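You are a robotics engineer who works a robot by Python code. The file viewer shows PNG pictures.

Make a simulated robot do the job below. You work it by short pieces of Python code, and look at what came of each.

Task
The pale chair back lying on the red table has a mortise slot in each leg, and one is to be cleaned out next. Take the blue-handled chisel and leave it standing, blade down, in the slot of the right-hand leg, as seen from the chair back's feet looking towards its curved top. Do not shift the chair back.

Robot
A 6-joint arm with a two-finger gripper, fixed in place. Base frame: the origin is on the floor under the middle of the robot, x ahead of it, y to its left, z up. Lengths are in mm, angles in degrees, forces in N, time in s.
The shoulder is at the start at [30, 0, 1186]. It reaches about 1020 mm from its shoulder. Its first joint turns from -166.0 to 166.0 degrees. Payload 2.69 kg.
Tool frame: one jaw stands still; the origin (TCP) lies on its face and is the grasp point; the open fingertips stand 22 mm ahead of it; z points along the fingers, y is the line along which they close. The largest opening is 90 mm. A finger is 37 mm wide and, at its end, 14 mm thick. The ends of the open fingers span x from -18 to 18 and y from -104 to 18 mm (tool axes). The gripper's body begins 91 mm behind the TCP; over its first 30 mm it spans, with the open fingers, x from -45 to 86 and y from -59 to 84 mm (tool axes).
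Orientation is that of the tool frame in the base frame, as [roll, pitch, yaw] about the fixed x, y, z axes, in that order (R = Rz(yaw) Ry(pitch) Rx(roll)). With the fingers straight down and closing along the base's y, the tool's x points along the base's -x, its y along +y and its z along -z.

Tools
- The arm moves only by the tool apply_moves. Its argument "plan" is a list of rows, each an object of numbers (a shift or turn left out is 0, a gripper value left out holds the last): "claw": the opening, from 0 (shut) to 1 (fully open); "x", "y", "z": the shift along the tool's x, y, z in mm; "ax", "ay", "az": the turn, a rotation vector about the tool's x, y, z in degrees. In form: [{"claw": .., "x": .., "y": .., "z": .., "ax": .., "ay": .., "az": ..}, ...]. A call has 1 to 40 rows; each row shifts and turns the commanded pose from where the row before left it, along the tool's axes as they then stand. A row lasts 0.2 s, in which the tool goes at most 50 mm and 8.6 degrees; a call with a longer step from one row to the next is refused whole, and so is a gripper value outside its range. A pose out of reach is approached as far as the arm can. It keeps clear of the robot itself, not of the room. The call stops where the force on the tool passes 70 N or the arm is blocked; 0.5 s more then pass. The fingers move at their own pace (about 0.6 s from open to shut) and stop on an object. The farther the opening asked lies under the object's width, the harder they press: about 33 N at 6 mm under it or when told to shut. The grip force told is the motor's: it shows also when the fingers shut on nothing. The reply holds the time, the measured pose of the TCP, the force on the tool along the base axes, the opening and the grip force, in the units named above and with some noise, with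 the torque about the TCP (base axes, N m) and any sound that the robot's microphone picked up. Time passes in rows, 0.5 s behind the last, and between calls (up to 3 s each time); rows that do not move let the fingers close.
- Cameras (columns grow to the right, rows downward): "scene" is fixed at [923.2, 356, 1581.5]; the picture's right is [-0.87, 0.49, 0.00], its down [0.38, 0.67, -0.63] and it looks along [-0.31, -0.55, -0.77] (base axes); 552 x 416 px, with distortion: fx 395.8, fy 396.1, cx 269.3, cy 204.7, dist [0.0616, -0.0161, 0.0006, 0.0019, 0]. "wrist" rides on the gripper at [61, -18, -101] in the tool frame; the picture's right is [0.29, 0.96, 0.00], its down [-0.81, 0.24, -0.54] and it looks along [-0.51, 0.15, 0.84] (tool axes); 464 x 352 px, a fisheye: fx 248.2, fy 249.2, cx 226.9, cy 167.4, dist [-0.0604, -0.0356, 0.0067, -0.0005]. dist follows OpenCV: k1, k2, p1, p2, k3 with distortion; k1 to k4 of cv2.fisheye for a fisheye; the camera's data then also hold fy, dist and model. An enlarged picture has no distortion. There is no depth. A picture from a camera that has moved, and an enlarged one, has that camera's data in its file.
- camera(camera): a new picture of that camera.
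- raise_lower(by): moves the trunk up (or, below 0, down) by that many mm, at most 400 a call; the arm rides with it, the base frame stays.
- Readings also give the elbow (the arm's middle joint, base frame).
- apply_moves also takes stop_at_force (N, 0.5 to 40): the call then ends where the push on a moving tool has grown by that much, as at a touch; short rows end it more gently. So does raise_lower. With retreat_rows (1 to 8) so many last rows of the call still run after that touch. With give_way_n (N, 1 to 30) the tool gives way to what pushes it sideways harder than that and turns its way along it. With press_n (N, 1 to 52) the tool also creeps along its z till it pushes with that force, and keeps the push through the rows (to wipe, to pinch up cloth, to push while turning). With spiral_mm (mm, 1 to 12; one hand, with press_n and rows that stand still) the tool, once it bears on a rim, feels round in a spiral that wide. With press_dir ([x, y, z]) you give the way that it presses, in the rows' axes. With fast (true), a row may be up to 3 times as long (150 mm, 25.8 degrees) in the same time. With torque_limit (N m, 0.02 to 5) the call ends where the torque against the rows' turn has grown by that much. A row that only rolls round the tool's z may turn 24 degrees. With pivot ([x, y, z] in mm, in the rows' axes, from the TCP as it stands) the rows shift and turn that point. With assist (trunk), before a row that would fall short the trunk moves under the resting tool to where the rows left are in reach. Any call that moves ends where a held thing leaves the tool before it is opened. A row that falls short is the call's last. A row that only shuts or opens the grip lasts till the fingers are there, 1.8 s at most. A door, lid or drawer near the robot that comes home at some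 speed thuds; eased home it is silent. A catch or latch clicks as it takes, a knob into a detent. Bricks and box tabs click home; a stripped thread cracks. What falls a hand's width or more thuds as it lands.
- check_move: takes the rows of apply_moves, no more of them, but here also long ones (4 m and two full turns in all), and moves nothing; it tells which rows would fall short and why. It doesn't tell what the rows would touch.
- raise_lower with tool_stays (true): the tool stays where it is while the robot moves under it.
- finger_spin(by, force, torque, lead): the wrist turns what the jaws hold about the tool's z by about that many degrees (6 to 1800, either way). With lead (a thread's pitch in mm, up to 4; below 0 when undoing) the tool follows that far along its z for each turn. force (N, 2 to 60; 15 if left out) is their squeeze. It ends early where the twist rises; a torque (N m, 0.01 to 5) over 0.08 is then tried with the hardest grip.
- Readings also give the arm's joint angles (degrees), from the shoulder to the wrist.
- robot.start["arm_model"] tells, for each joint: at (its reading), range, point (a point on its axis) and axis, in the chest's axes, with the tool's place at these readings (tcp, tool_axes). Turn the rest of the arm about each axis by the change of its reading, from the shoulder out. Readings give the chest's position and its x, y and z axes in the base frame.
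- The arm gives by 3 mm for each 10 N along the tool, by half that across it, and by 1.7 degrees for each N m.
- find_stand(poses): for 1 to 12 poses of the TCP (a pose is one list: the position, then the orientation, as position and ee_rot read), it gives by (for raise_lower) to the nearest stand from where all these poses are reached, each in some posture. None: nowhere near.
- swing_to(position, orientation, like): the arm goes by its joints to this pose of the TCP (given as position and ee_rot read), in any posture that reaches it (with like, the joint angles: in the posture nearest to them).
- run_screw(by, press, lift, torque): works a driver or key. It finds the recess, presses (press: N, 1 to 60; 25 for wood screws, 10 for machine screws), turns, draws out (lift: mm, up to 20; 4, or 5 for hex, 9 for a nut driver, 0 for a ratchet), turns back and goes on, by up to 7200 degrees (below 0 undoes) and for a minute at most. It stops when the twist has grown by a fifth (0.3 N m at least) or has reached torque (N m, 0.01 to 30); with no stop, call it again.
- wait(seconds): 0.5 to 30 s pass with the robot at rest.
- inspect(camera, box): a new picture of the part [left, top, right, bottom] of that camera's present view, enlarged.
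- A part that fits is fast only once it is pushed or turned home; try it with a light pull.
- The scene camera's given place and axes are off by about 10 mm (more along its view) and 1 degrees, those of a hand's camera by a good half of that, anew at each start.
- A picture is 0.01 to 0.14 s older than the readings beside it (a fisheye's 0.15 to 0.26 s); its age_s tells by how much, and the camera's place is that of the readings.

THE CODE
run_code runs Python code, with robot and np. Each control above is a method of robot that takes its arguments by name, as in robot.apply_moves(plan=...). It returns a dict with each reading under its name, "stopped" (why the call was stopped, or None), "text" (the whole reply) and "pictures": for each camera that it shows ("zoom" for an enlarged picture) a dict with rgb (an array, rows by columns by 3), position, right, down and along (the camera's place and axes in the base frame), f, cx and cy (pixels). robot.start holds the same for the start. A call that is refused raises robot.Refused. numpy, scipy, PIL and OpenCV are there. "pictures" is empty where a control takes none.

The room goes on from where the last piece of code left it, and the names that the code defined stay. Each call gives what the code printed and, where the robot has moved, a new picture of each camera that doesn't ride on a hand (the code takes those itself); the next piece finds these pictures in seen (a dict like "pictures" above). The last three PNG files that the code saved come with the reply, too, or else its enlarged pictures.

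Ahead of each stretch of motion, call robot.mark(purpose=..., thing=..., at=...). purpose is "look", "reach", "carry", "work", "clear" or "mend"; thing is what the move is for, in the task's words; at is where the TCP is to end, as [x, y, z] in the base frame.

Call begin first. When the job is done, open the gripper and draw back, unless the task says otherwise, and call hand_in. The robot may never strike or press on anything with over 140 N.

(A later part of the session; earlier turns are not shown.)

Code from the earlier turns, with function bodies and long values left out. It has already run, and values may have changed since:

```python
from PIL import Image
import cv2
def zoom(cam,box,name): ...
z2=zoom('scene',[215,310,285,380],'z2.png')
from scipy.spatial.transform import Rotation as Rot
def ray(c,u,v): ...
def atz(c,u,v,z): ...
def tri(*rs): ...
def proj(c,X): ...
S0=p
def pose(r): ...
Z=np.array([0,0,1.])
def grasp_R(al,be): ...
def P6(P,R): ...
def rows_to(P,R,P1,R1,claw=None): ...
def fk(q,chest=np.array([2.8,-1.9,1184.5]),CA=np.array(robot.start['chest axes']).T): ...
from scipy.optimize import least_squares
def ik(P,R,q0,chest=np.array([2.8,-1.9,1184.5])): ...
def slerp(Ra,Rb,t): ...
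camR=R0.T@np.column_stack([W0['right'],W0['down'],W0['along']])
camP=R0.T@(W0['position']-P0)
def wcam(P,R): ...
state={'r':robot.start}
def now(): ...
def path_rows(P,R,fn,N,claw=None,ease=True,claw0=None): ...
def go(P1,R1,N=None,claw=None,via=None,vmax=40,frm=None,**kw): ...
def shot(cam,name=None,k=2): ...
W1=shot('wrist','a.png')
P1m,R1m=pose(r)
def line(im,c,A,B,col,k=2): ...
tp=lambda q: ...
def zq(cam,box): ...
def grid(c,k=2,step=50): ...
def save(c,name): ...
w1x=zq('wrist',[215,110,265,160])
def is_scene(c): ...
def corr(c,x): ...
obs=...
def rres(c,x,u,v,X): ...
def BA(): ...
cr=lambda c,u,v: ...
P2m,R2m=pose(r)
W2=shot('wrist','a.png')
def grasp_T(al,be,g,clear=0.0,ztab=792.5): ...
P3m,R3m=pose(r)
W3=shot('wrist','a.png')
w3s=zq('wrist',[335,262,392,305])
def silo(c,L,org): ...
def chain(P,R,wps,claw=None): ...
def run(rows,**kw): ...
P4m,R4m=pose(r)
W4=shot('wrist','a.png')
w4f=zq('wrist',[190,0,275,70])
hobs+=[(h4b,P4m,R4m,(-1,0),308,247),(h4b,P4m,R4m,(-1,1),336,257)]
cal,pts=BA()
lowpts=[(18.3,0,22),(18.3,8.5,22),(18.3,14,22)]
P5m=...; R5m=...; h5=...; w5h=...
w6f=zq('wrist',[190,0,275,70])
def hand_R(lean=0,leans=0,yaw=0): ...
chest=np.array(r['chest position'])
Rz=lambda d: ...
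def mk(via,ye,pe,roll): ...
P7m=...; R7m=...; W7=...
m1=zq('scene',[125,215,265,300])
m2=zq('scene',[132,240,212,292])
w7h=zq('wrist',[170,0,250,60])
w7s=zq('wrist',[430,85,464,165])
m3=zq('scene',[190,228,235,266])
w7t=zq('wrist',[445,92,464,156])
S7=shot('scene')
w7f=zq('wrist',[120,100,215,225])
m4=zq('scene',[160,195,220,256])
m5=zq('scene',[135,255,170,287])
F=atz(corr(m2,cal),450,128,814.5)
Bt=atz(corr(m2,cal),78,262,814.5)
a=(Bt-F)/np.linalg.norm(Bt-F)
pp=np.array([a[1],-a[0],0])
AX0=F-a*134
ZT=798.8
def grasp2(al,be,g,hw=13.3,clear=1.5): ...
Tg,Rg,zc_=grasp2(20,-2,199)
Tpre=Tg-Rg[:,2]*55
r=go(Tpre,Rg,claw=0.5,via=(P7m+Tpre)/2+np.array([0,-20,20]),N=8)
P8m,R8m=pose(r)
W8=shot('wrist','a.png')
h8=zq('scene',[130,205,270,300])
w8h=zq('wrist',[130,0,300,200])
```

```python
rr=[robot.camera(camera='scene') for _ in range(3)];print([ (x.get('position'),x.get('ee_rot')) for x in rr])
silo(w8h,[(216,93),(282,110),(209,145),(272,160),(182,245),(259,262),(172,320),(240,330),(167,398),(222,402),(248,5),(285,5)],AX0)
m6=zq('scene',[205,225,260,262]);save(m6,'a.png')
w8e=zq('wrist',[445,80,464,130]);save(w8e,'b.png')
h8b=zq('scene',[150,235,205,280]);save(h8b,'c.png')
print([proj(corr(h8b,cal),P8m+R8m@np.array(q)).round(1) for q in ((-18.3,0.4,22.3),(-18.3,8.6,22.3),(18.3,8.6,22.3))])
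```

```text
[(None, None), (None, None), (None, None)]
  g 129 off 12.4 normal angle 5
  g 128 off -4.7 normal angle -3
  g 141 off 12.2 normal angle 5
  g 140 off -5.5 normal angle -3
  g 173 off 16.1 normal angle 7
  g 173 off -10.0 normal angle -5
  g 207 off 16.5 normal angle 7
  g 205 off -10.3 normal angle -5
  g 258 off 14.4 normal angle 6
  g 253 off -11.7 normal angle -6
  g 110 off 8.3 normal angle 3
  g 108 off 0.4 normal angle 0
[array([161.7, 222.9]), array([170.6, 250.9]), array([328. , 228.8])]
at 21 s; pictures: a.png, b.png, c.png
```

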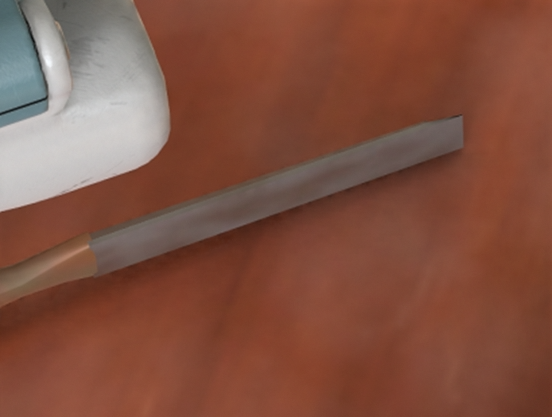

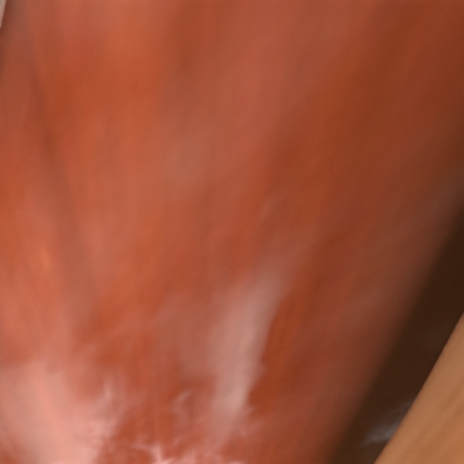

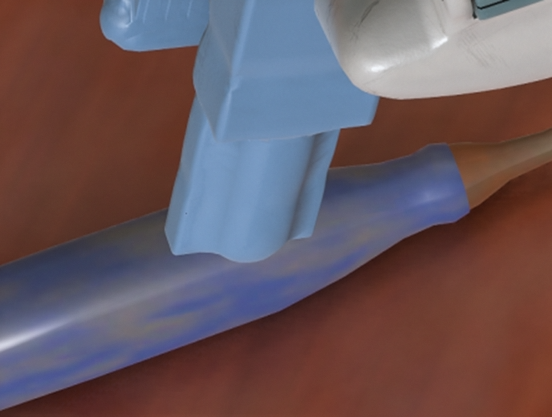

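```python
def tcp_from(c):
    A=np.column_stack([c['right'],c['down'],c['along']]);R=A@np.linalg.inv(camR);U,_,V=np.linalg.svd(R);R=U@V
    return c['position']-R@camP,R
def tcp_now(k=4):
    L=[tcp_from(shot('wrist')) for _ in range(k)]
    return np.mean([l[0] for l in L],0),Rot.from_matrix([l[1] for l in L]).mean().as_matrix()
print([tcp_from(c)[0].round(1) for c in (W8,w8h,w8e,shot('wrist'),shot('wrist'))],P8m)
print([(tcp_from(c)[0]-P).round(1) for c,P in ((W1,P1m),(w1x,P1m),(W2,P2m),(W3,P3m),(w3s,P3m),(W4,P4m),(w4f,P4m),(W7,P7m),(w7s,P7m))])
P7b,R7b=tcp_from(w7f);P8b,R8b=tcp_from(w8e)
hobs+=[(h8b,P8b,R8b,(-1,0),164,229),(h8b,P8b,R8b,(-1,1),173,255),(h8b,P8b,R8b,(1,1),311,236),(m4,P7b,R7b,(-1,0),144,344),(m4,P7b,R7b,(-1,1),154,368)]
obs['slotA'].append((w7s,899-464,339));obs['slotB'].append((w7s,806-464,443))
obs['fer2']=[(w8h,249,101.5),(m3,108.5,286),(h8b,459,177)]
def BA():
    names=list(obs);X0=[tri(*[ray(c,u,v) for c,u,v in obs[k]])[0] for k in names]
    sig=np.array([.8,.8,.8,7,7,12,.5,.5,.5,4,4,5])
    hp=lambda x,sx,oy:np.array([x[15]*sx,x[12+oy],x[14]])
    def f(x):
        r=list(x[:12]/sig)+[(x[12]-0.7)/1,(x[13]-8)/2,(x[14]-22)/1.5,(x[15]-18)/2]
        for i,k in enumerate(names):
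            X=x[16+3*i:19+3*i]
            for c,u,v in obs[k]:
                dist=np.linalg.norm(X-c['position']);r+=list(rres(c,x,u,v,X)/np.hypot(0.4 if is_scene(c) else 0.7,1.2*dist/c['f']))
        for c,P,R,(sx,oy),u,v in hobs:
            r+=list(rres(c,x,u,v,P+R@hp(x,sx,oy))/(0.8 if is_scene(c) else 0.4))
        return np.array(r)
    sol=least_squares(f,np.r_[np.zeros(12),0.7,8,22,18,np.ravel(X0)],loss='soft_l1')
    sd=np.sqrt(np.diag(np.linalg.inv(sol.jac.T@sol.jac)))
    x=sol.x;print('cal',x[:16].round(2),'cost',round(sol.cost,1));pts={}
    for i,k in enumerate(names):
        X=x[16+3*i:19+3*i];pts[k]=X
        print(k,X.round(1),sd[16+3*i:19+3*i].round(1),[round(float(np.linalg.norm(rres(c,x,u,v,X))),1) for c,u,v in obs[k]])
    print([round(float(np.linalg.norm(rres(c,x,u,v,P+R@hp(x,sx,oy)))),1) for c,P,R,(sx,oy),u,v in hobs])
    return x[:16],pts
cal,pts=BA()
L8=[(216,93),(282,110),(182,245),(259,262),(172,320),(240,330),(167,398),(222,402)]
silo(w8h,L8,AX0);print();silo(m2,[(441,102),(456,154),(290,132),(320,228),(80,209),(110,304)],AX0);silo(m6,[(463,115),(463,147)],AX0)
```

```text
[array([ 866.2, -131.6,  878.4]), array([ 866.2, -131.6,  878.4]), array([ 866.2, -131.6,  878.4]), array([ 866.2, -131.6,  878.4]), array([ 866.2, -131.6,  878.4])] [ 867.3 -132.7  879. ]
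[array([0.6, 2. , 0.7]), array([0.6, 2. , 0.7]), array([-1.2,  1.2, -0.1]), array([-2. ,  1.3,  0.5]), array([-2. ,  1.3,  0.5]), array([-0.8,  0.9, -0.4]), array([-0.8,  0.9, -0.4]), array([0.5, 1.9, 0.7]), array([0.5, 1.9, 0.7])]
cal [-0.05  0.59  0.41 -0.91 -2.34 -3.87  0.18 -0.58  0.4   3.3  -2.84  5.58
  0.97  9.12 22.99 15.84] cost 40.1
tipL [ 732.  -280.8  806.9] [0.8 1.  2. ] [0.1, 0.3, 0.5]
tipR [ 724.4 -271.4  806.7] [0.8 1.  2. ] [0.1, 0.4, 0.2]
shL [ 803.2 -221.2  812.2] [0.8 0.9 1.8] [0.2, 0.3, 0.6]
shR [ 796.8 -211.7  808.3] [0.8 0.8 1.8] [0.3, 0.3, 0.5]
corner [ 887.6 -449.7  794.2] [1.1 1.9 2.3] [0.2, 0.9]
footO [ 517.6 -226.9  828.1] [0.8 1.  1.7] [0.1, 0.3]
footI [ 479.5 -189.7  828.6] [0.8 1.  1.8] [0.3, 0.7]
scrL [658.1 152.1 798.6] [1.2 1.1 2.3] [0.2, 2.2, 1.3]
scrR [607.2 207.1 799.6] [1.3 1.1 2.3] [0.1, 1.3, 0.9]
d2 [1019.8 -206.1  805.1] [1.2 1.2 2.2] [0.3, 0.3]
d3 [1021.4 -182.   805.2] [1.2 1.2 2.2] [0.3, 0.4]
d5 [1058.4 -167.9  805.2] [1.3 1.2 2.2] [0.2, 0.3]
d6 [1059.7 -143.6  805.4] [1.3 1.2 2.1] [0.2, 0.3]
d8 [1096.9 -130.3  804.1] [1.4 1.2 2. ] [0.2, 1.6, 1.2]
slotL [505.2 374.5 869.2] [1.8 1.3 2.5] [0.2, 2.4, 2.1, 1.0]
railL [533.1 343.7 856.7] [1.7 1.2 2.4] [0.1, 0.4, 1.2]
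slotA [795.5  84.2 870.1] [1.1 1.1 1.6] [0.3, 2.2, 4.5]
slotB [851.5 139.7 871.6] [1.4 1.1 1.7] [0.8, 1.7, 4.3]
fer [ 832.4 -192.2  808.4] [0.8 0.8 1.7] [1.2, 0.4, 1.7, 0.3, 0.4]
fer2 [ 819.6 -147.1  808.8] [0.7 1.2 2.2] [0.7, 0.2, 0.1]
[0.6, 0.3, 0.7, 1.4, 1.1, 0.0, 0.2, 1.1, 1.1, 2.2, 2.3, 1.4, 1.3, 1.7, 1.7, 1.3, 0.4, 1.1]
  g 130 off 11.7 normal angle 5
  g 129 off -5.6 normal angle -3
  g 175 off 15.4 normal angle 6
  g 174 off -11.1 normal angle -5
  g 209 off 15.6 normal angle 7
  g 207 off -11.5 normal angle -5
  g 261 off 13.3 normal angle 6
  g 255 off -13.1 normal angle -6

  g 132 off 8.5 normal angle 34
  g 133 off -9.2 normal angle 33
  g 181 off 15.7 normal angle 34
  g 182 off -16.8 normal angle 32
  g 249 off 14.8 normal angle 34
  g 250 off -16.7 normal angle 32
  g 0 off 1.2 normal angle 33
  g 2 off -5.9 normal angle 33
at 21 s; pictures: none, as the robot has not moved
```

```python
a_sc,pp_sc,AX_sc=a.copy(),pp.copy(),AX0.copy()
G=AX0+a*199+pp*1.8
a=Rz(0.9)@a;pp=np.array([a[1],-a[0],0]);AX0=G-a*199;AX0[2]=811
ZT=795
Tg,Rg,zc_=grasp2(20,-1.5,197,clear=4.0);print(Tg,zc_)
Pc,Rc=P8m,R8m
T1=Tg+Z*8
wps=[(Pc+(T1-Pc)*t,slerp(Rc,Rg,min(1,2*t))) for t in (0.3,0.6,0.85,0.95,1)]+[(T1-Z*k,Rg) for k in (1.5,3,4,5,6,7,8,9,10,11,12)]
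rows=chain(Pc,Rc,wps)
c=robot.check_move(plan=rows)['text'];print(c)
if c.startswith('every'):
    r=run(rows,stop_at_force=4)
    P9m,R9m=pose(r);print('rel Tg',P9m-Tg,(P9m-Tg)@pp,[(P9m+R9m@np.array(q)).round(1) for q in lowpts])
    W9=shot('wrist','a.png')
    h9=zq('scene',[135,240,205,295]);save(h9,'b.png')
    w9h=zq('wrist',[120,0,290,215]);save(w9h,'c.png')
```

```text
[ 882.14344207 -135.21427955  822.16168618] 11.4
every row is in reach
time_s: 24.9
position: [884.6, -139.9, 825.2]
ee_rot: [178.3, 20.0, 174.4]
force: [-0.7, -0.5, 1.3]
ft_torque: [-0.05, 0.01, 0.01]
width: 44.7
gripper_force: 0.1
joint angles: [10.2, 77.9, 0.0, 24.0, 3.9, 58.1, -6.3]
elbow: [430.8, -72.4, 1093.0]
joints allow a turn about the tool's z of: [170.0, -160.0]
trunk travel left (down, up): [-115.0, 425.0]
chest position: [4.7, -1.1, 1045.9]
chest axes: [[1.0, 0.0, -0.0043], [0.0001, 1.0, 0.0008], [0.0043, -0.0008, 1.0]]
stopped in row 11: the force on the tool changed by as much as was asked; the commanded pose now lies on the row's line, as far along as the tool got
rel Tg [ 2.45655793 -4.68572045  3.03831382] 4.434016343046038 [array([ 875. , -138.3,  798.3]), array([ 875.8, -129.8,  798.5]), array([ 876.3, -124.4,  798.7])]
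at 25 s; pictures: scene, a.png, b.png, c.png
```

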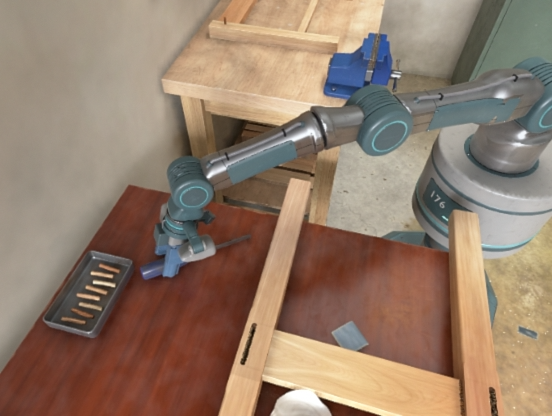

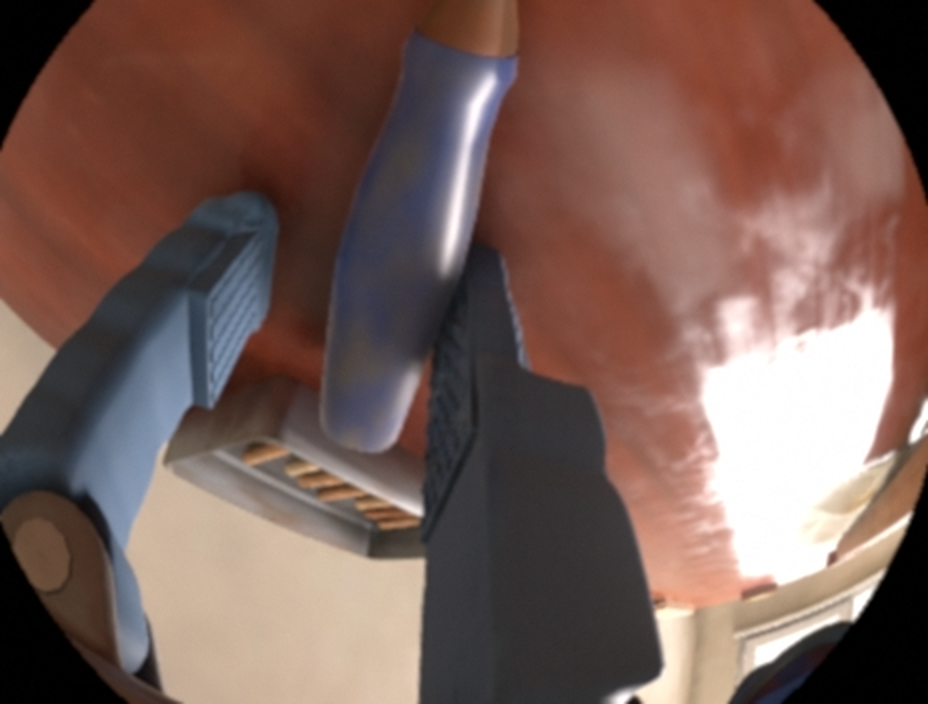

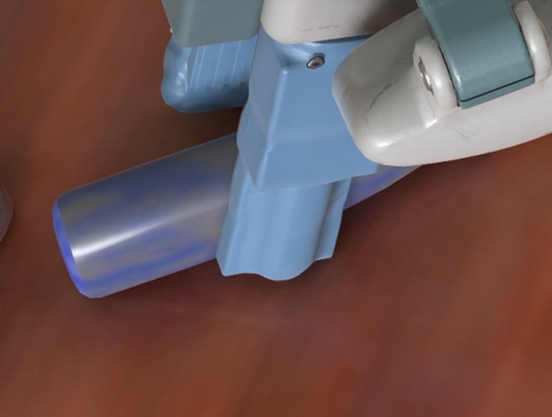

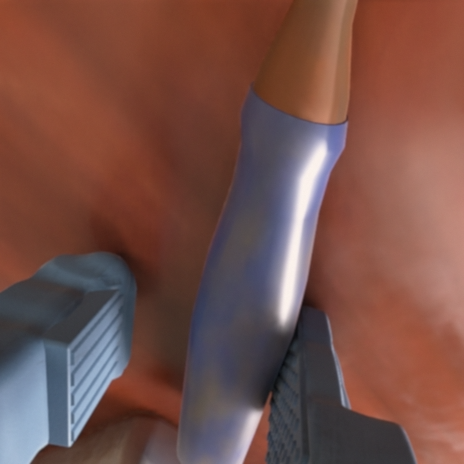

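```python
m5b=zq('scene',[135,255,170,287])
g=lambda c:cv2.cvtColor(c['rgb'],cv2.COLOR_RGB2GRAY).astype(np.float32)
print(cv2.phaseCorrelate(g(m5)[100:380,80:300],g(m5b)[100:380,80:300]))
w9f=zq('wrist',[190,0,275,70])
save(np.hstack([m5['rgb'],m5b['rgb']]),'a.png');save(np.hstack([w6f['rgb'],w9f['rgb']]),'b.png')
silo(w9h,[(251,85),(348,122),(203,275),(305,290),(186,370),(270,392)],AX0)
def ring_tool(c,l,r_,D):
    P,R=tcp_from(c);o,d1=cr(c,*l);_,d2=cr(c,*r_)
    half=np.arccos(d1@d2)/2;m=(d1+d2)/np.linalg.norm(d1+d2)
    return R.T@(o+m*D/2/np.sin(half)-P)
print(ring_tool(w9h,(251,85),(348,122),17.7),ring_tool(w6f,(113,58),(386,162),17.7))
```

```text
((0.5575334260748974, -0.004424603854516818), 0.20503091441260443)
  g 129 off 10.9 normal angle 4
  g 130 off -7.1 normal angle -8
  g 172 off 14.8 normal angle 7
  g 168 off -11.1 normal angle -11
  g 211 off 16.3 normal angle 8
  g 213 off -12.8 normal angle -12
[ 65.19197149 -15.22748808  -8.56359875] [ 68.36191776 -15.07408924 -11.7763999 ]
at 25 s; pictures: a.png, b.png
```

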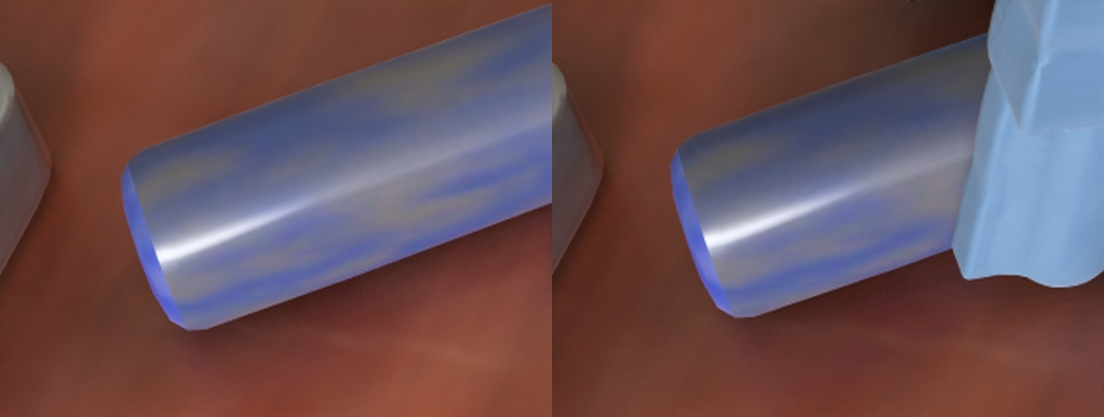

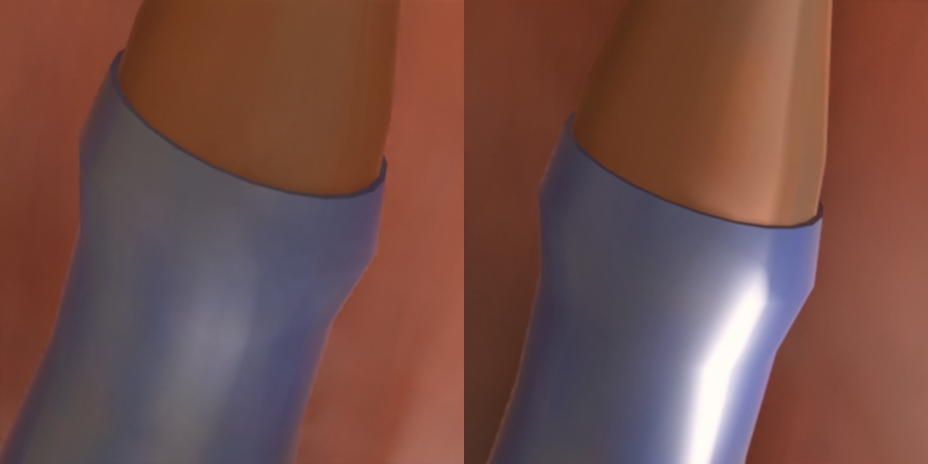

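```python
r=run([{'claw':0.42},{'claw':0.35},{'claw':0.3},{'claw':0.25},{'claw':0.0},{},{},{}])
P10m,R10m=pose(r)
W10=shot('wrist','a.png')
h10=zq('scene',[130,215,265,295]);save(h10,'b.png')
w10h=zq('wrist',[120,60,260,215]);save(np.hstack([w5h['rgb'],w10h['rgb']]),'c.png')
w10f=zq('wrist',[190,0,275,70]);m10=zq('scene',[205,225,260,262]);m10b=zq('scene',[135,255,170,287])
```

```text
time_s: 27.2
position: [883.2, -139.4, 826.9]
ee_rot: [178.3, 19.9, 174.4]
force: [1.2, -0.6, 0.6]
mean force: [-0.24, -0.14, 1.35]
ft_torque: [-0.04, -0.02, -0.01]
width: 24.8
gripper_force: 31.6
joint angles: [10.2, 78.8, 0.0, 22.1, 3.8, 59.2, -6.3]
elbow: [429.7, -73.3, 1086.5]
joints allow a turn about the tool's z of: [170.0, -160.0]
trunk travel left (down, up): [-115.0, 425.0]
chest position: [4.9, -1.0, 1045.9]
chest axes: [[1.0, 0.0, -0.0045], [0.0, 1.0, 0.0007], [0.0045, -0.0007, 1.0]]
at 27 s; pictures: scene, a.png, b.png, c.png
```

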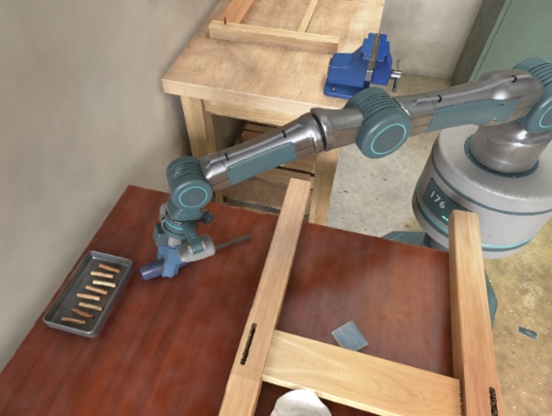

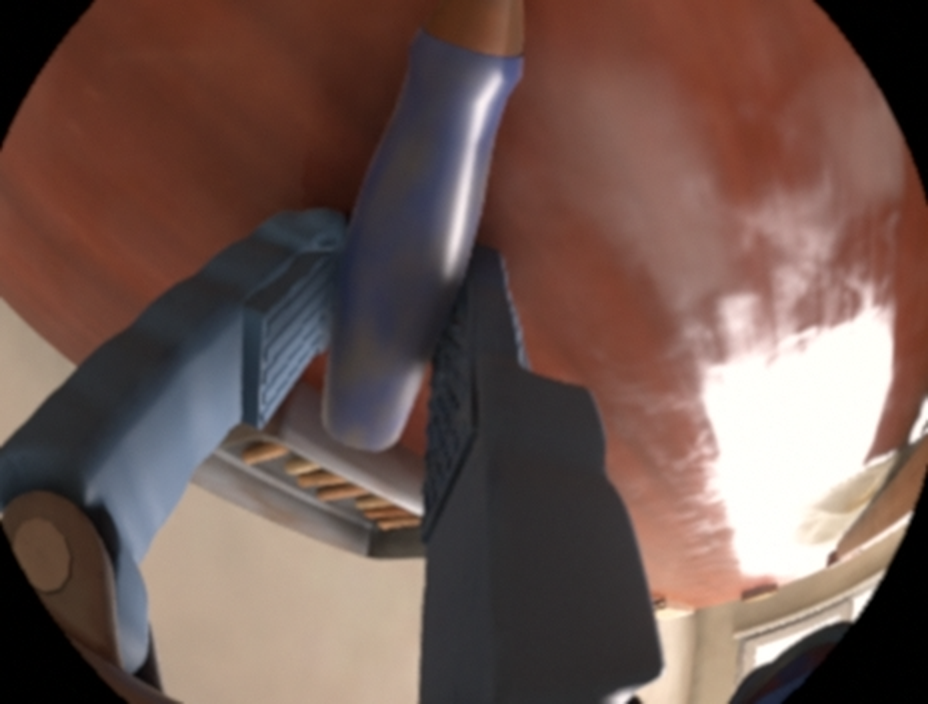

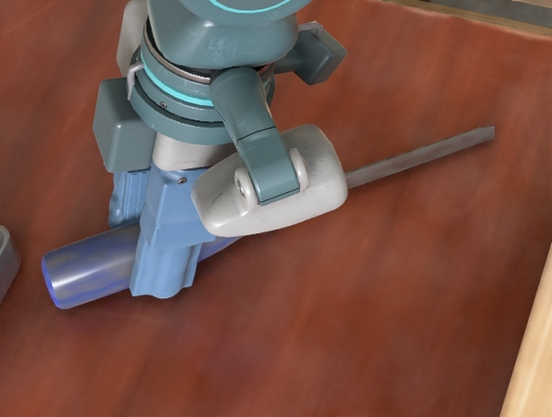

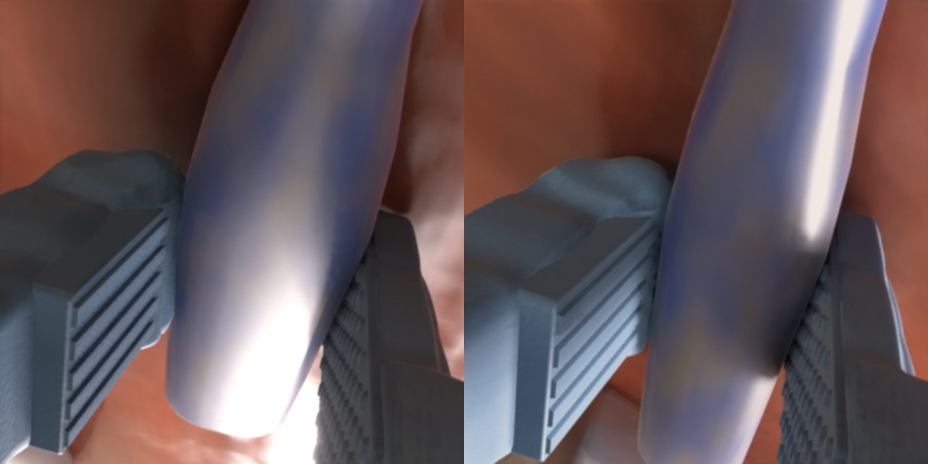

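```python
Pg=(P9m+P10m)/2;Rgm=R10m
Pa=np.array([812,-112,850.]);Ra=Rz(42)@Rgm
robot.mark(purpose='carry',thing='blue-handled chisel',at=[806,111,1035])
viaA=np.array([868,-137,856.])
fnA=lambda t:(Pg*(1-t)**2+2*t*(1-t)*viaA+Pa*t*t,Rz(42*t**1.5)@Rgm)
rows=path_rows(Pg,Rgm,fnA,14)
c=robot.check_move(plan=rows)['text'];print(c)
r=run(rows);state['cmd']=(Pa,Ra)
P11m,R11m=pose(r);print('err',P11m-Pa)
w11h=zq('wrist',[120,60,260,215]);w11f=zq('wrist',[190,0,275,70])
save(np.vstack([np.hstack([w10f['rgb'],w11f['rgb']]),np.hstack([w10h['rgb'],w11h['rgb']])]),'a.png')
u,v=proj(corr(S0,cal),P11m)
h11=zq('scene',[int(u-50),int(v-30),int(u+25),int(v+40)]);save(h11,'b.png')
```

```text
every row is in reach
time_s: 30.5
position: [809.4, -109.8, 849.9]
ee_rot: [178.3, 20.1, -144.0]
force: [-0.3, 0.9, -1.4]
ft_torque: [0.03, 0.0, -0.03]
width: 24.8
gripper_force: 31.9
joint angles: [12.8, 61.9, 0.0, 53.5, 20.1, 53.9, -59.7]
elbow: [398.4, -85.2, 1204.2]
joints allow a turn about the tool's z of: [230.0, -110.0]
trunk travel left (down, up): [-115.0, 425.0]
chest position: [4.8, -1.1, 1045.9]
chest axes: [[1.0, 0.0, -0.0044], [0.0, 1.0, 0.0008], [0.0044, -0.0008, 1.0]]
err [-2.6  2.2 -0.1]
at 30 s; pictures: scene, a.png, b.png
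```

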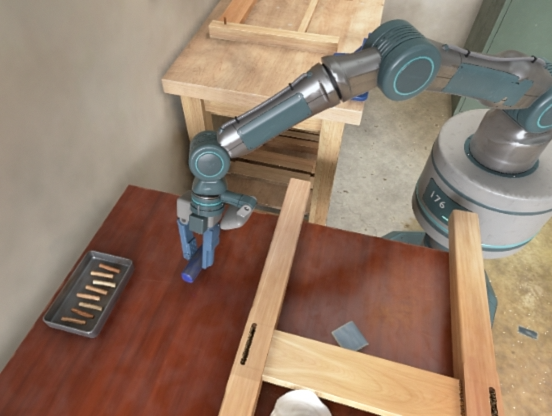

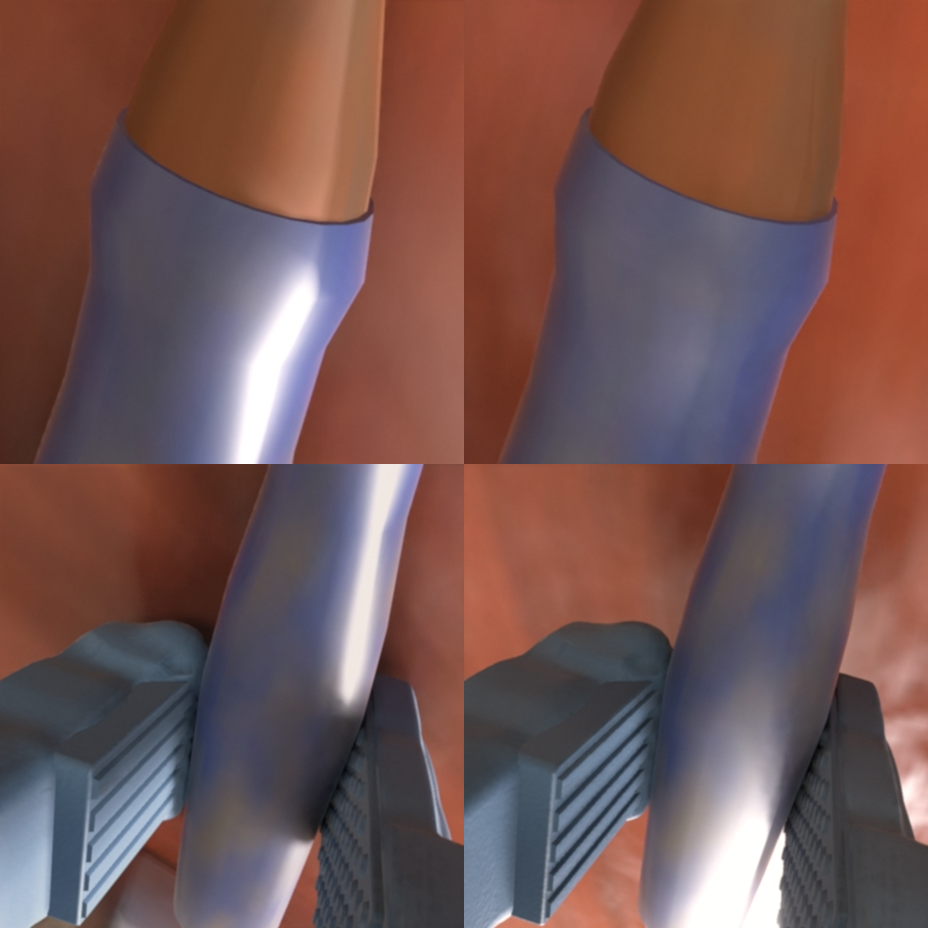

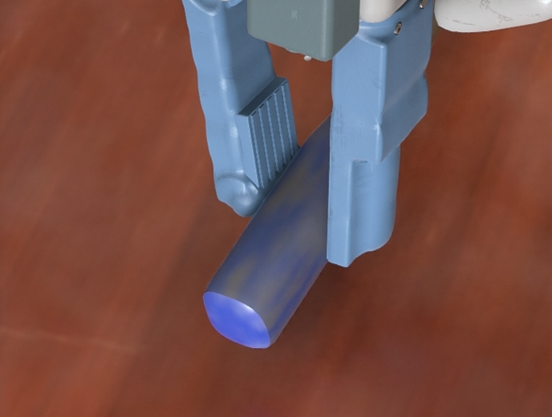

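```python
save(m10,'a.png');save(m10b,'b.png')
def tray(c,P,R,u,v):
    o,d=cr(c,u,v);return R.T@(o-P),R.T@d
Rgm=R10m
o,d=tray(h10,Pg,Rgm,494.5,132);print('tip',[(o+d*(yy-o[1])/d[1]).round(1) for yy in (-10,-11.5,-13)])
print('butt',tri(tray(h10,Pg,Rgm,50,283),tray(h11,P11m,R11m,237,317)))
print('ring',ring_tool(w11f,(119,113),(372,205),17.3))
sA,sB=pts['slotA'],pts['slotB'];ZS=871
sA2=atz(corr(z2,cal),304,76,ZS);sB2=atz(corr(z2,cal),230,328,ZS)
s=(sB2-sA2)/np.linalg.norm(sB2-sA2);n=np.array([s[1],-s[0],0]);slot=(sA2+sB2)/2;print(slot,s,np.linalg.norm(sB2-sA2))
for u,v in [(287,85),(318,92),(272,130),(303,140),(258,180),(288,195),(243,228),(272,250),(232,255),(265,270),(216,315),(248,320)]:
    X=atz(corr(z2,cal),u,v,ZS)-slot;print((round(X@s,1),round(X@n,1)),end=' ')
```

```text
tip [array([191.4, -10. , -46.3]), array([192.7, -11.5, -44.5]), array([193.9, -13. , -42.6])]
butt (array([-54.7, -12.3,  28. ]), [0.9, 0.9])
ring [ 66.09287057 -14.54670101  -8.84173696]
[822.83156407 112.40684651 871.        ] [0.7032986  0.71089456 0.        ] 77.95435021482352
(np.float64(-34.9), np.float64(4.3)) (np.float64(-35.2), np.float64(-5.5)) (np.float64(-20.2), np.float64(4.7)) (np.float64(-19.5), np.float64(-5.2)) (np.float64(-4.4), np.float64(4.5)) (np.float64(-2.3), np.float64(-5.5)) (np.float64(10.5), np.float64(4.7)) (np.float64(14.5), np.float64(-5.4)) (np.float64(18.9), np.float64(5.5)) (np.float64(20.6), np.float64(-5.1)) (np.float64(36.5), np.float64(5.0)) (np.float64(35.5), np.float64(-4.4))
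at 30 s; pictures: a.png, b.png
```

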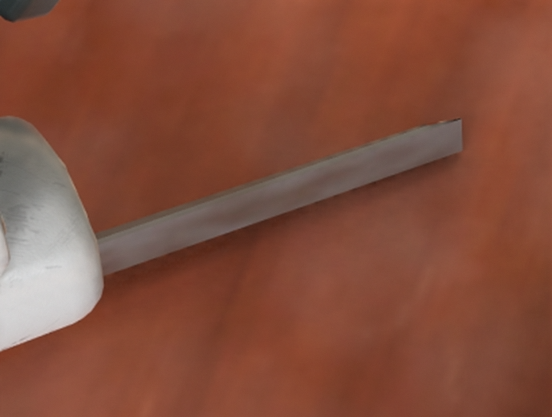

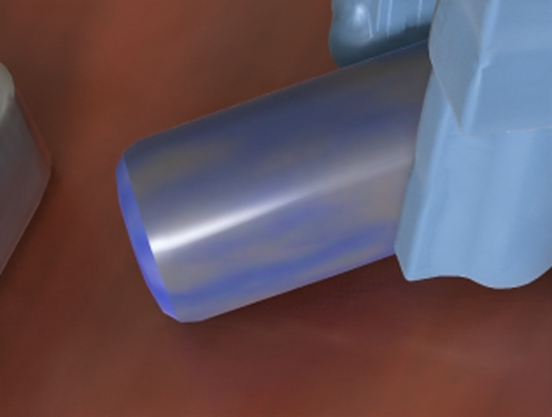

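```python
tipT=np.array([192,-12.0,-46.5]);ang=np.radians(17);cT=np.array([np.cos(ang),0,-np.sin(ang)])
def hand_R(lean=0,leans=0,yaw=0):
    yT=np.array([0,1.,0]);yT=yT-cT*(yT@cT);yT/=np.linalg.norm(yT)
    Ct=np.column_stack([cT,yT,np.cross(cT,yT)])
    Cf=np.column_stack([-Z,-n,np.cross(-Z,-n)])
    L=Rot.from_rotvec(np.cross(Z,n)*lean+np.cross(Z,s)*leans,degrees=True).as_matrix()@Rz(yaw)
    return L@Cf@Ct.T
Rf=hand_R();Tf=slot+Z*30-Rf@tipT;print(Tf,Rf.round(2))
yaw_tot=np.degrees(np.arctan2(Rf[1,1],Rf[0,1])-np.arctan2(Ra[1,1],Ra[0,1]));print(yaw_tot)
viaB=np.array([815,-75,1075.])
fnB=lambda t:(Pa*(1-t)**2+2*t*(1-t)*viaB+Tf*t*t,slerp(Ra,Rf,t**1.25))
q=np.array(r['joint angles'])
for t in np.linspace(0,1,13):
    P,R=fnB(t);q,e=ik(P,R,q,chest);tp_=P+R@tipT
    print(P.round(),'tip',tp_.round(),round((tp_-slot)@n),'brk',(P+R@[86,70,-110]).round()[2],(P+R@[20,95,-100]).round()[2],q.round(),round(e,1))
q,e=ik(Tf-Z*80,Rf,q,chest);print(q.round(),[p_.round() for p_ in fk(q,chest)[2]])
rows=path_rows(Pa,Ra,fnB,30)
print(max(np.linalg.norm([r_['x'],r_['y'],r_['z']]) for r_ in rows),max(np.linalg.norm([r_['ax'],r_['ay'],r_['az']]) for r_ in rows))
print(robot.check_move(plan=rows+[rows_to(Tf,Rf,Tf-Z*80,Rf)])['text'])
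```

```text
[ 806.0953066   112.55228343 1098.20579741] [[ 0.21 -0.71  0.67]
 [ 0.21  0.7   0.68]
 [-0.96  0.    0.29]]
8.328950567088969
[ 812. -112.  850.] tip [ 662. -239.  828.] 133 brk 926.0 940.0 [ 13.  63.   0.  51.  20.  55. -60.] 0.0
[ 812. -105.  886.] tip [ 664. -231.  851.] 129 brk 954.0 972.0 [ 13.  59.   0.  54.  24.  54. -63.] 0.0
[813. -95. 919.] tip [ 669. -220.  866.] 124 brk 976.0 1000.0 [ 14.  56.   0.  58.  30.  53. -67.] 0.0
[813. -84. 950.] tip [ 675. -205.  876.] 118 brk 993.0 1024.0 [ 15.  52.   0.  63.  38.  51. -74.] 0.0
[813. -71. 978.] tip [ 683. -187.  883.] 111 brk 1005.0 1043.0 [ 15.  49.   0.  67.  48.  49. -81.] 0.0
[ 812.  -55. 1002.] tip [ 693. -164.  887.] 102 brk 1013.0 1057.0 [ 15.  46.   0.  71.  59.  48. -90.] 0.0
[ 812.  -37. 1025.] tip [ 706. -136.  890.] 92 brk 1017.0 1067.0 [ 15.  44.   0.  76.  70.  49. -99.] 0.0
[ 811.  -18. 1044.] tip [ 722. -105.  891.] 81 brk 1017.0 1073.0 [  15.   43.    0.   79.   82.   50. -110.] 0.0
[ 811.    4. 1060.] tip [739. -69. 891.] 68 brk 1014.0 1075.0 [  14.   43.    0.   83.   94.   53. -119.] 0.0
[ 810.   28. 1074.] tip [758. -29. 892.] 53 brk 1009.0 1073.0 [  13.   43.    0.   86.  105.   58. -128.] 0.0
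[ 809.   54. 1085.] tip [779.  15. 893.] 37 brk 1002.0 1068.0 [  11.   44.    0.   88.  115.   64. -136.] 0.0
[ 807.   82. 1093.] tip [801.  62. 896.] 20 brk 993.0 1060.0 [   8.   46.    0.   89.  124.   71. -143.] 0.0
[ 806.  113. 1098.] tip [823. 112. 901.] 0 brk 984.0 1050.0 [   5.   50.    0.   88.  132.   79. -148.] 0.0
[   5.   58.    0.   86.  132.   83. -153.] [array([ 32.,   1., 873.]), array([  32.,    1., 1046.]), array([ 135.,   -7., 1111.]), array([ 395.,  -29., 1229.]), array([ 497.,  -37., 1155.]), array([646., -49., 949.]), array([693.,  -2., 969.])]
15.155111532033647 4.17058163431061
every row is in reach
at 30 s; pictures: scene
```

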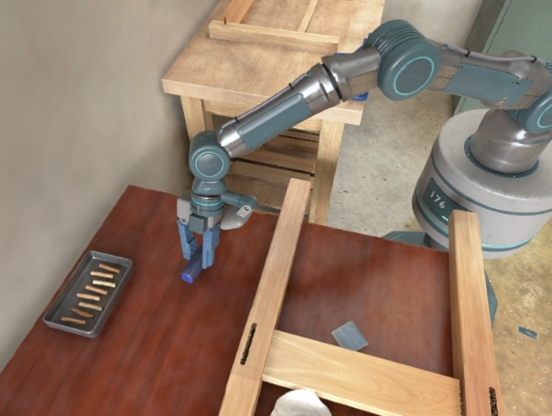

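```python
rows=path_rows(Pa,Ra,fnB,34)
r=run(rows);state['cmd']=(Tf,Rf)
P12m,R12m=pose(r);print('err',P12m-Tf,Rot.from_matrix(Rf.T@R12m).as_rotvec(degrees=True))
w12h=zq('wrist',[120,60,260,215]);w12f=zq('wrist',[190,0,275,70])
save(np.vstack([np.hstack([w11f['rgb'],w12f['rgb']]),np.hstack([w11h['rgb'],w12h['rgb']])]),'a.png')
h12=zq('scene',[165,285,335,416]);save(h12,'b.png')
h12b=zq('scene',[215,315,285,385]);save(h12b,'c.png')
print(proj(corr(h12b,cal),P12m+R12m@tipT))
```

```text
time_s: 37.9
position: [805.0, 114.5, 1097.3]
ee_rot: [-0.1, 72.9, 45.4]
force: [0.2, -0.2, -1.9]
ft_torque: [-0.01, 0.03, 0.0]
width: 24.8
gripper_force: 32.2
joint angles: [4.4, 49.0, 0.0, 88.9, 132.1, 78.8, -148.7]
elbow: [359.7, -26.1, 1282.7]
joints allow a turn about the tool's z of: [320.0, -20.0]
trunk travel left (down, up): [-115.0, 425.0]
chest position: [5.2, 0.1, 1045.8]
chest axes: [[1.0, 0.0, -0.004], [0.0, 1.0, 0.0001], [0.004, -0.0001, 1.0]]
err [-1.0953066   1.94771657 -0.90579741] [-0.18819937 -0.10002358  0.02696218]
[270.38166523 136.27478507]
at 38 s; pictures: scene, a.png, b.png, c.png
```

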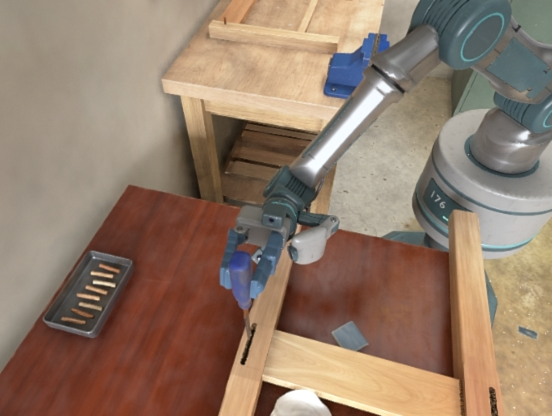

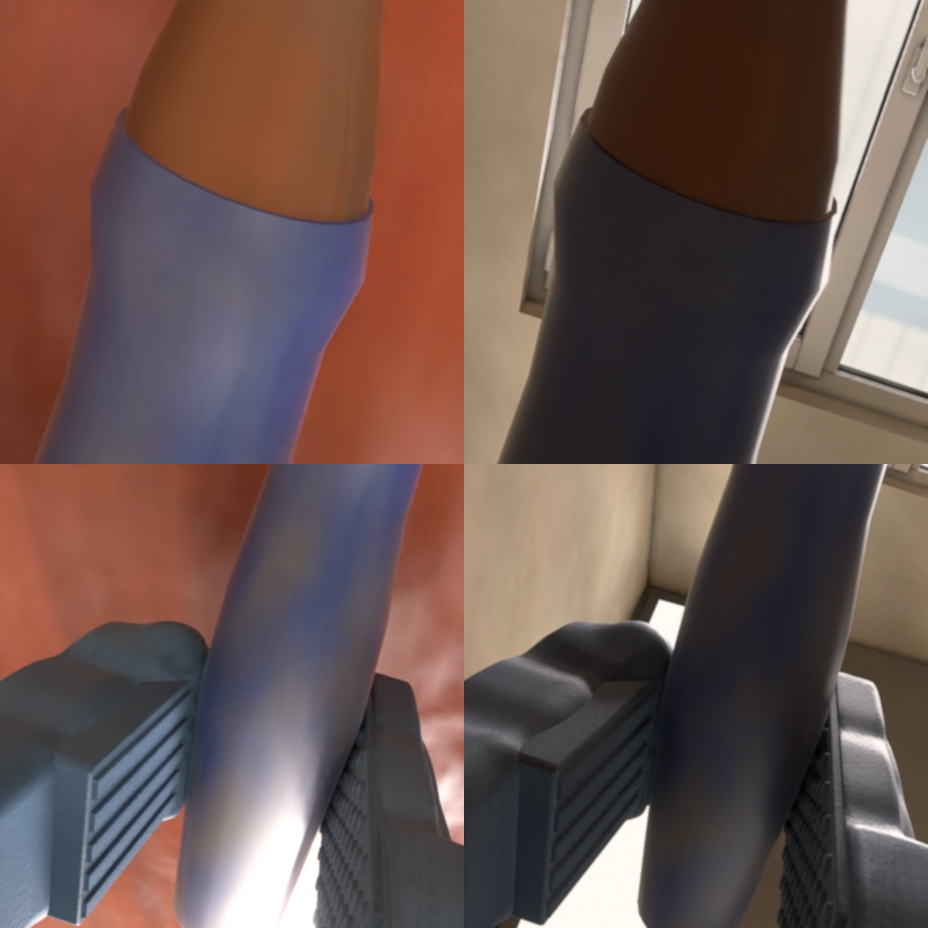

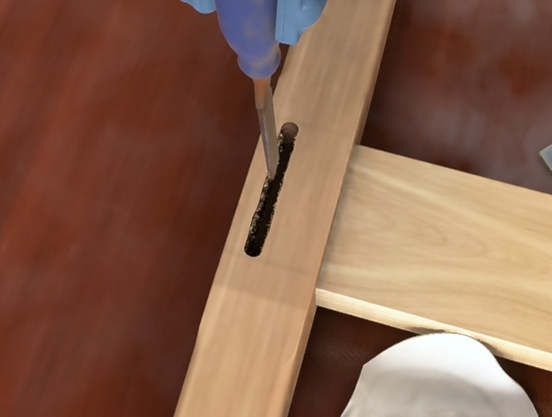

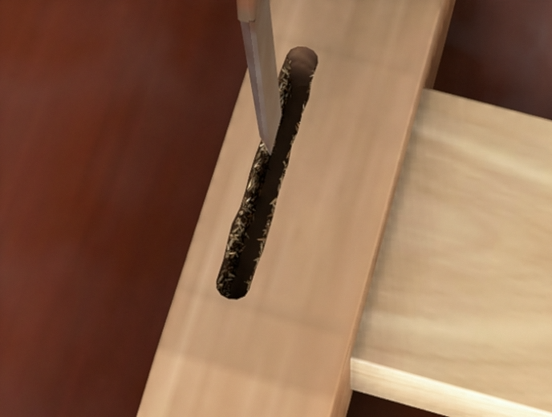

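```python
t12=zq('scene',[232,300,272,348]);save(t12,'a.png')
b12=zq('scene',[213,243,277,315]);save(b12,'b.png')
hw12=zq('scene',[205,155,350,300]);save(hw12,'c.png')
```

```text
at 38 s; pictures: a.png, b.png, c.png
```

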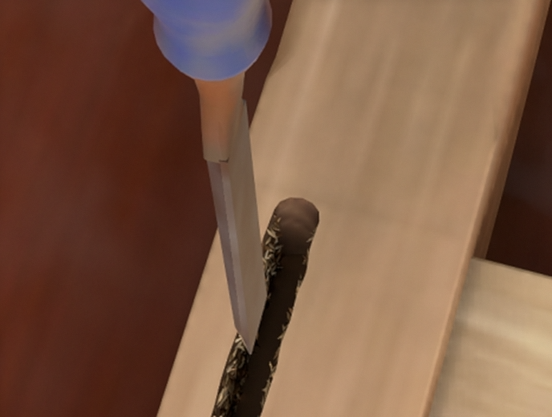

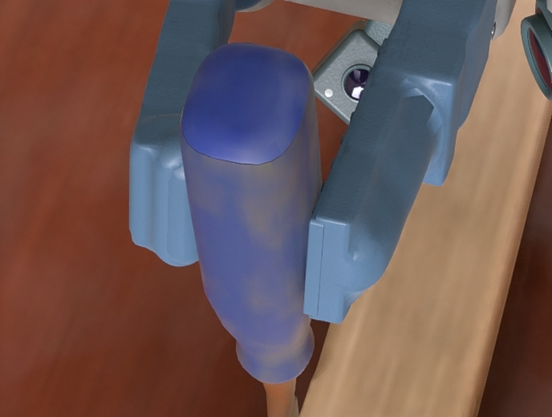

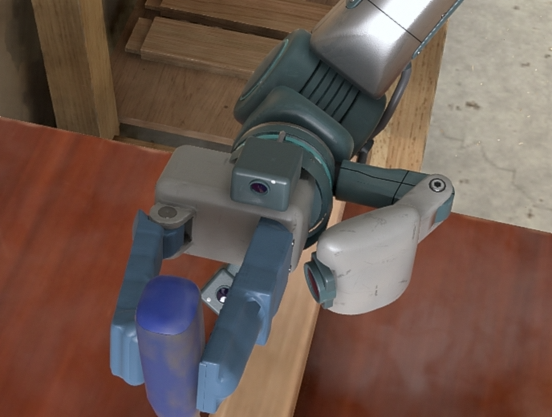

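```python
zt=(P12m+R12m@tipT)[2];print(zt)
sn=lambda X:np.array([(X-slot)@s,(X-slot)@n,X[2]-ZS]).round(1)
for nm,c,uv,g_ in [('tipN',t12,(251,353),0),('tipF',t12,(266,297),0),('shN',t12,(229,160),93.5),('shF',t12,(246,98),93.5),('bulge',t12,(212.5,21),137),('bulge',b12,(275,345),137),('butt',b12,(247,104),254)]:
    print(nm,sn(atz(corr(c,cal),*uv,zt+g_)))
print([proj(corr(b12,cal),P12m+R12m@np.array(q)).round(1) for q in ((-16,1,23),(-16,9,23),(16,1,23),(16,9,23))])
tp1=tri(tray(m10,Pg,Rgm,462,150),tray(t12,P12m,R12m,251,353));tp2=tri(tray(m10,Pg,Rgm,462,118),tray(t12,P12m,R12m,266,297));print(tp1,tp2)
bt=tri(tray(m10b,Pg,Rgm,152,235),tray(h11,P11m,R11m,238,316),tray(b12,P12m,R12m,247,104));print(bt)
d=(tp1[0]+tp2[0])/2-bt[0];print(np.linalg.norm(d),np.degrees(np.arctan2(-d[2],d[0])),np.degrees(d[1]/np.linalg.norm(d)))
```

```text
900.121045223437
tipN [ 5.8 -3.6 29.1]
tipF [-5.8 -3.3 29.1]
shN [  6.2  -3.1 122.6]
shF [ -5.8  -2.7 122.6]
bulge [  0.8  -0.4 166.1]
bulge [  1.   -0.6 166.1]
butt [  0.8   0.4 283.1]
[array([314.4, 219.7]), array([348.7, 227.7]), array([307.4, 318.2]), array([340.5, 326.1])]
(array([192.9, -10.1, -41.2]), [0.3, 0.3]) (array([189.6, -10.5, -52.6]), [0.2, 0.2])
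(array([-52.5, -13.9,  29.8]), [0.7, 0.6, 0.3])
255.55804135264458 17.467051065318472 0.8071153040434815
at 38 s; pictures: none, as the robot has not moved
```

```python
tipT=np.array([191.3,-10.4,-46.9])
Pc,Rc=state['cmd']
tip0=Pc+Rc@tipT
Rn=Rot.from_rotvec(np.cross(Z,s)*-0.3,degrees=True).as_matrix()@Rc
deps=[-22,-14,-7,-3,-1,1,3,6,10,14,18,21,24,26]+list(np.arange(27,47,1.0))
wps=[]
for i,dp in enumerate(deps):
    f_=min(1,(i+1)/3);R_=slerp(Rc,Rn,f_)
    wps.append((tip0+n*1.4*f_-Z*(29.1+dp)-R_@tipT,R_))
rows=chain(Pc,Rc,wps)
robot.mark(purpose='carry',thing='blue-handled chisel into the slot of the right-hand leg',at=[float(v) for v in wps[22][0]])
r=run(rows,stop_at_force=3)
P13m,R13m=pose(r);print('tip',sn(P13m+R13m@tipT))
t13=zq('scene',[225,305,280,372]);save(t13,'a.png')
w13f=zq('wrist',[190,0,275,70]);save(np.hstack([w12f['rgb'],w13f['rgb']]),'b.png')
hw13=zq('scene',[200,170,350,340]);save(hw13,'c.png')
```

```text
time_s: 42.3
position: [804.6, 113.0, 1043.0]
ee_rot: [0.0, 72.9, 45.4]
force: [-0.3, 0.1, -1.4]
ft_torque: [0.02, 0.04, -0.01]
width: 24.8
gripper_force: 32.0
joint angles: [4.5, 54.6, 0.0, 87.9, 132.5, 82.0, -152.2]
elbow: [380.3, -27.5, 1249.7]
joints allow a turn about the tool's z of: [320.0, -20.0]
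trunk travel left (down, up): [-115.0, 425.0]
chest position: [5.3, 0.1, 1045.8]
chest axes: [[1.0, 0.0, -0.0041], [0.0, 1.0, 0.0001], [0.0041, -0.0001, 1.0]]
stopped in row 18: the force on the tool changed by as much as was asked; the commanded pose now lies on the row's line, as far along as the tool got
tip [ -1.   -3.  -24.6]
at 42 s; pictures: scene, a.png, b.png, c.png
```

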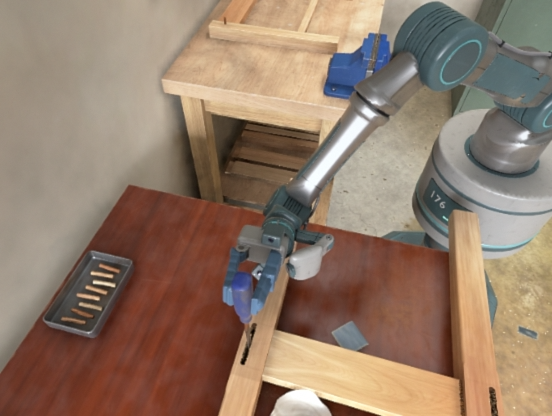

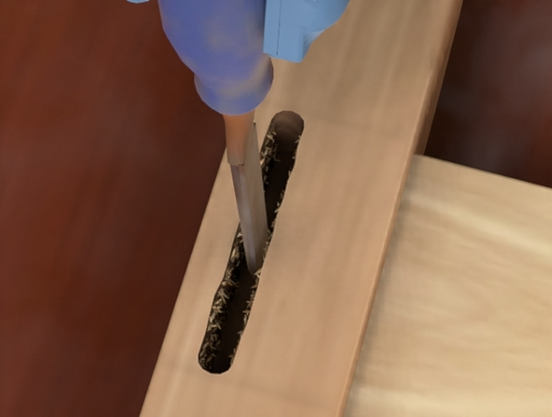

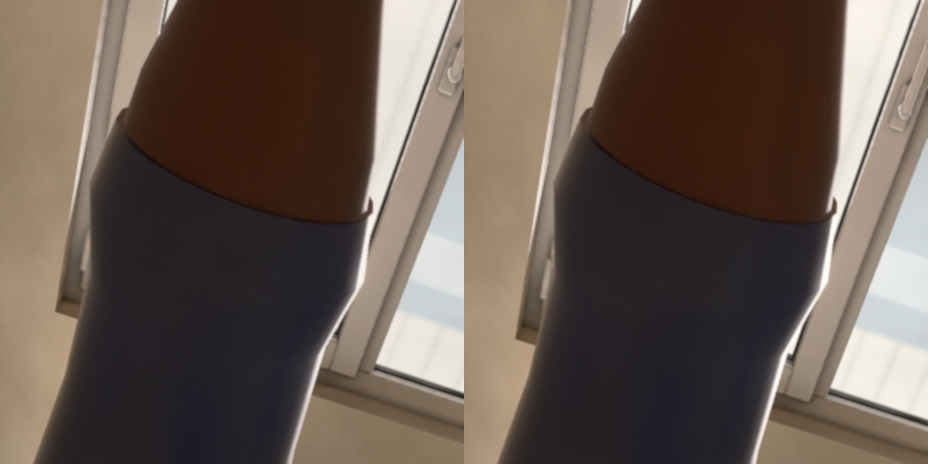

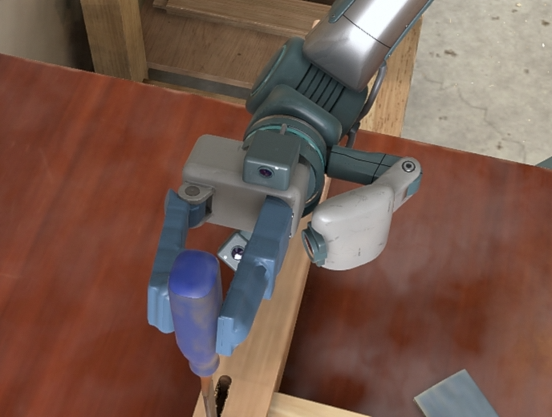

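```python
r=robot.wait(seconds=1.0);print(r['text']);state['r']=r
P13b,R13b=pose(r);print(sn(P13b+R13b@tipT))
t13b=zq('scene',[234,318,266,352]);
im=np.clip((t13b['rgb']/255.)**0.55*255,0,255).astype(np.uint8);save(im,'a.png')
b13=zq('scene',[215,265,277,330]);save(b13,'b.png')
o,d=cr(t12,290,255)
for ss in (-39,-37,-35):print(ss,sn(o+d*((slot+s*ss-o)@s)/(d@s)))
```

```text
time_s: 43.3
position: [804.5, 113.0, 1043.2]
ee_rot: [-0.1, 72.9, 45.4]
force: [-0.5, -0.9, -1.7]
mean force: [-0.19, 0.1, -1.55]
ft_torque: [0.01, 0.02, -0.03]
width: 24.8
gripper_force: 31.8
joint angles: [4.6, 54.6, 0.0, 88.0, 132.5, 82.0, -152.2]
elbow: [380.3, -27.5, 1249.7]
trunk travel left (down, up): [-115.0, 425.0]
chest position: [5.3, 0.1, 1045.8]
chest axes: [[1.0, 0.0, -0.0041], [0.0, 1.0, 0.0001], [0.0041, -0.0001, 1.0]]
[ -1.   -3.  -24.4]
-39 [-39.    3.  -33.3]
-37 [-37.    2.3 -28.1]
-35 [-35.    1.5 -22.8]
at 43 s; pictures: scene, a.png, b.png
```

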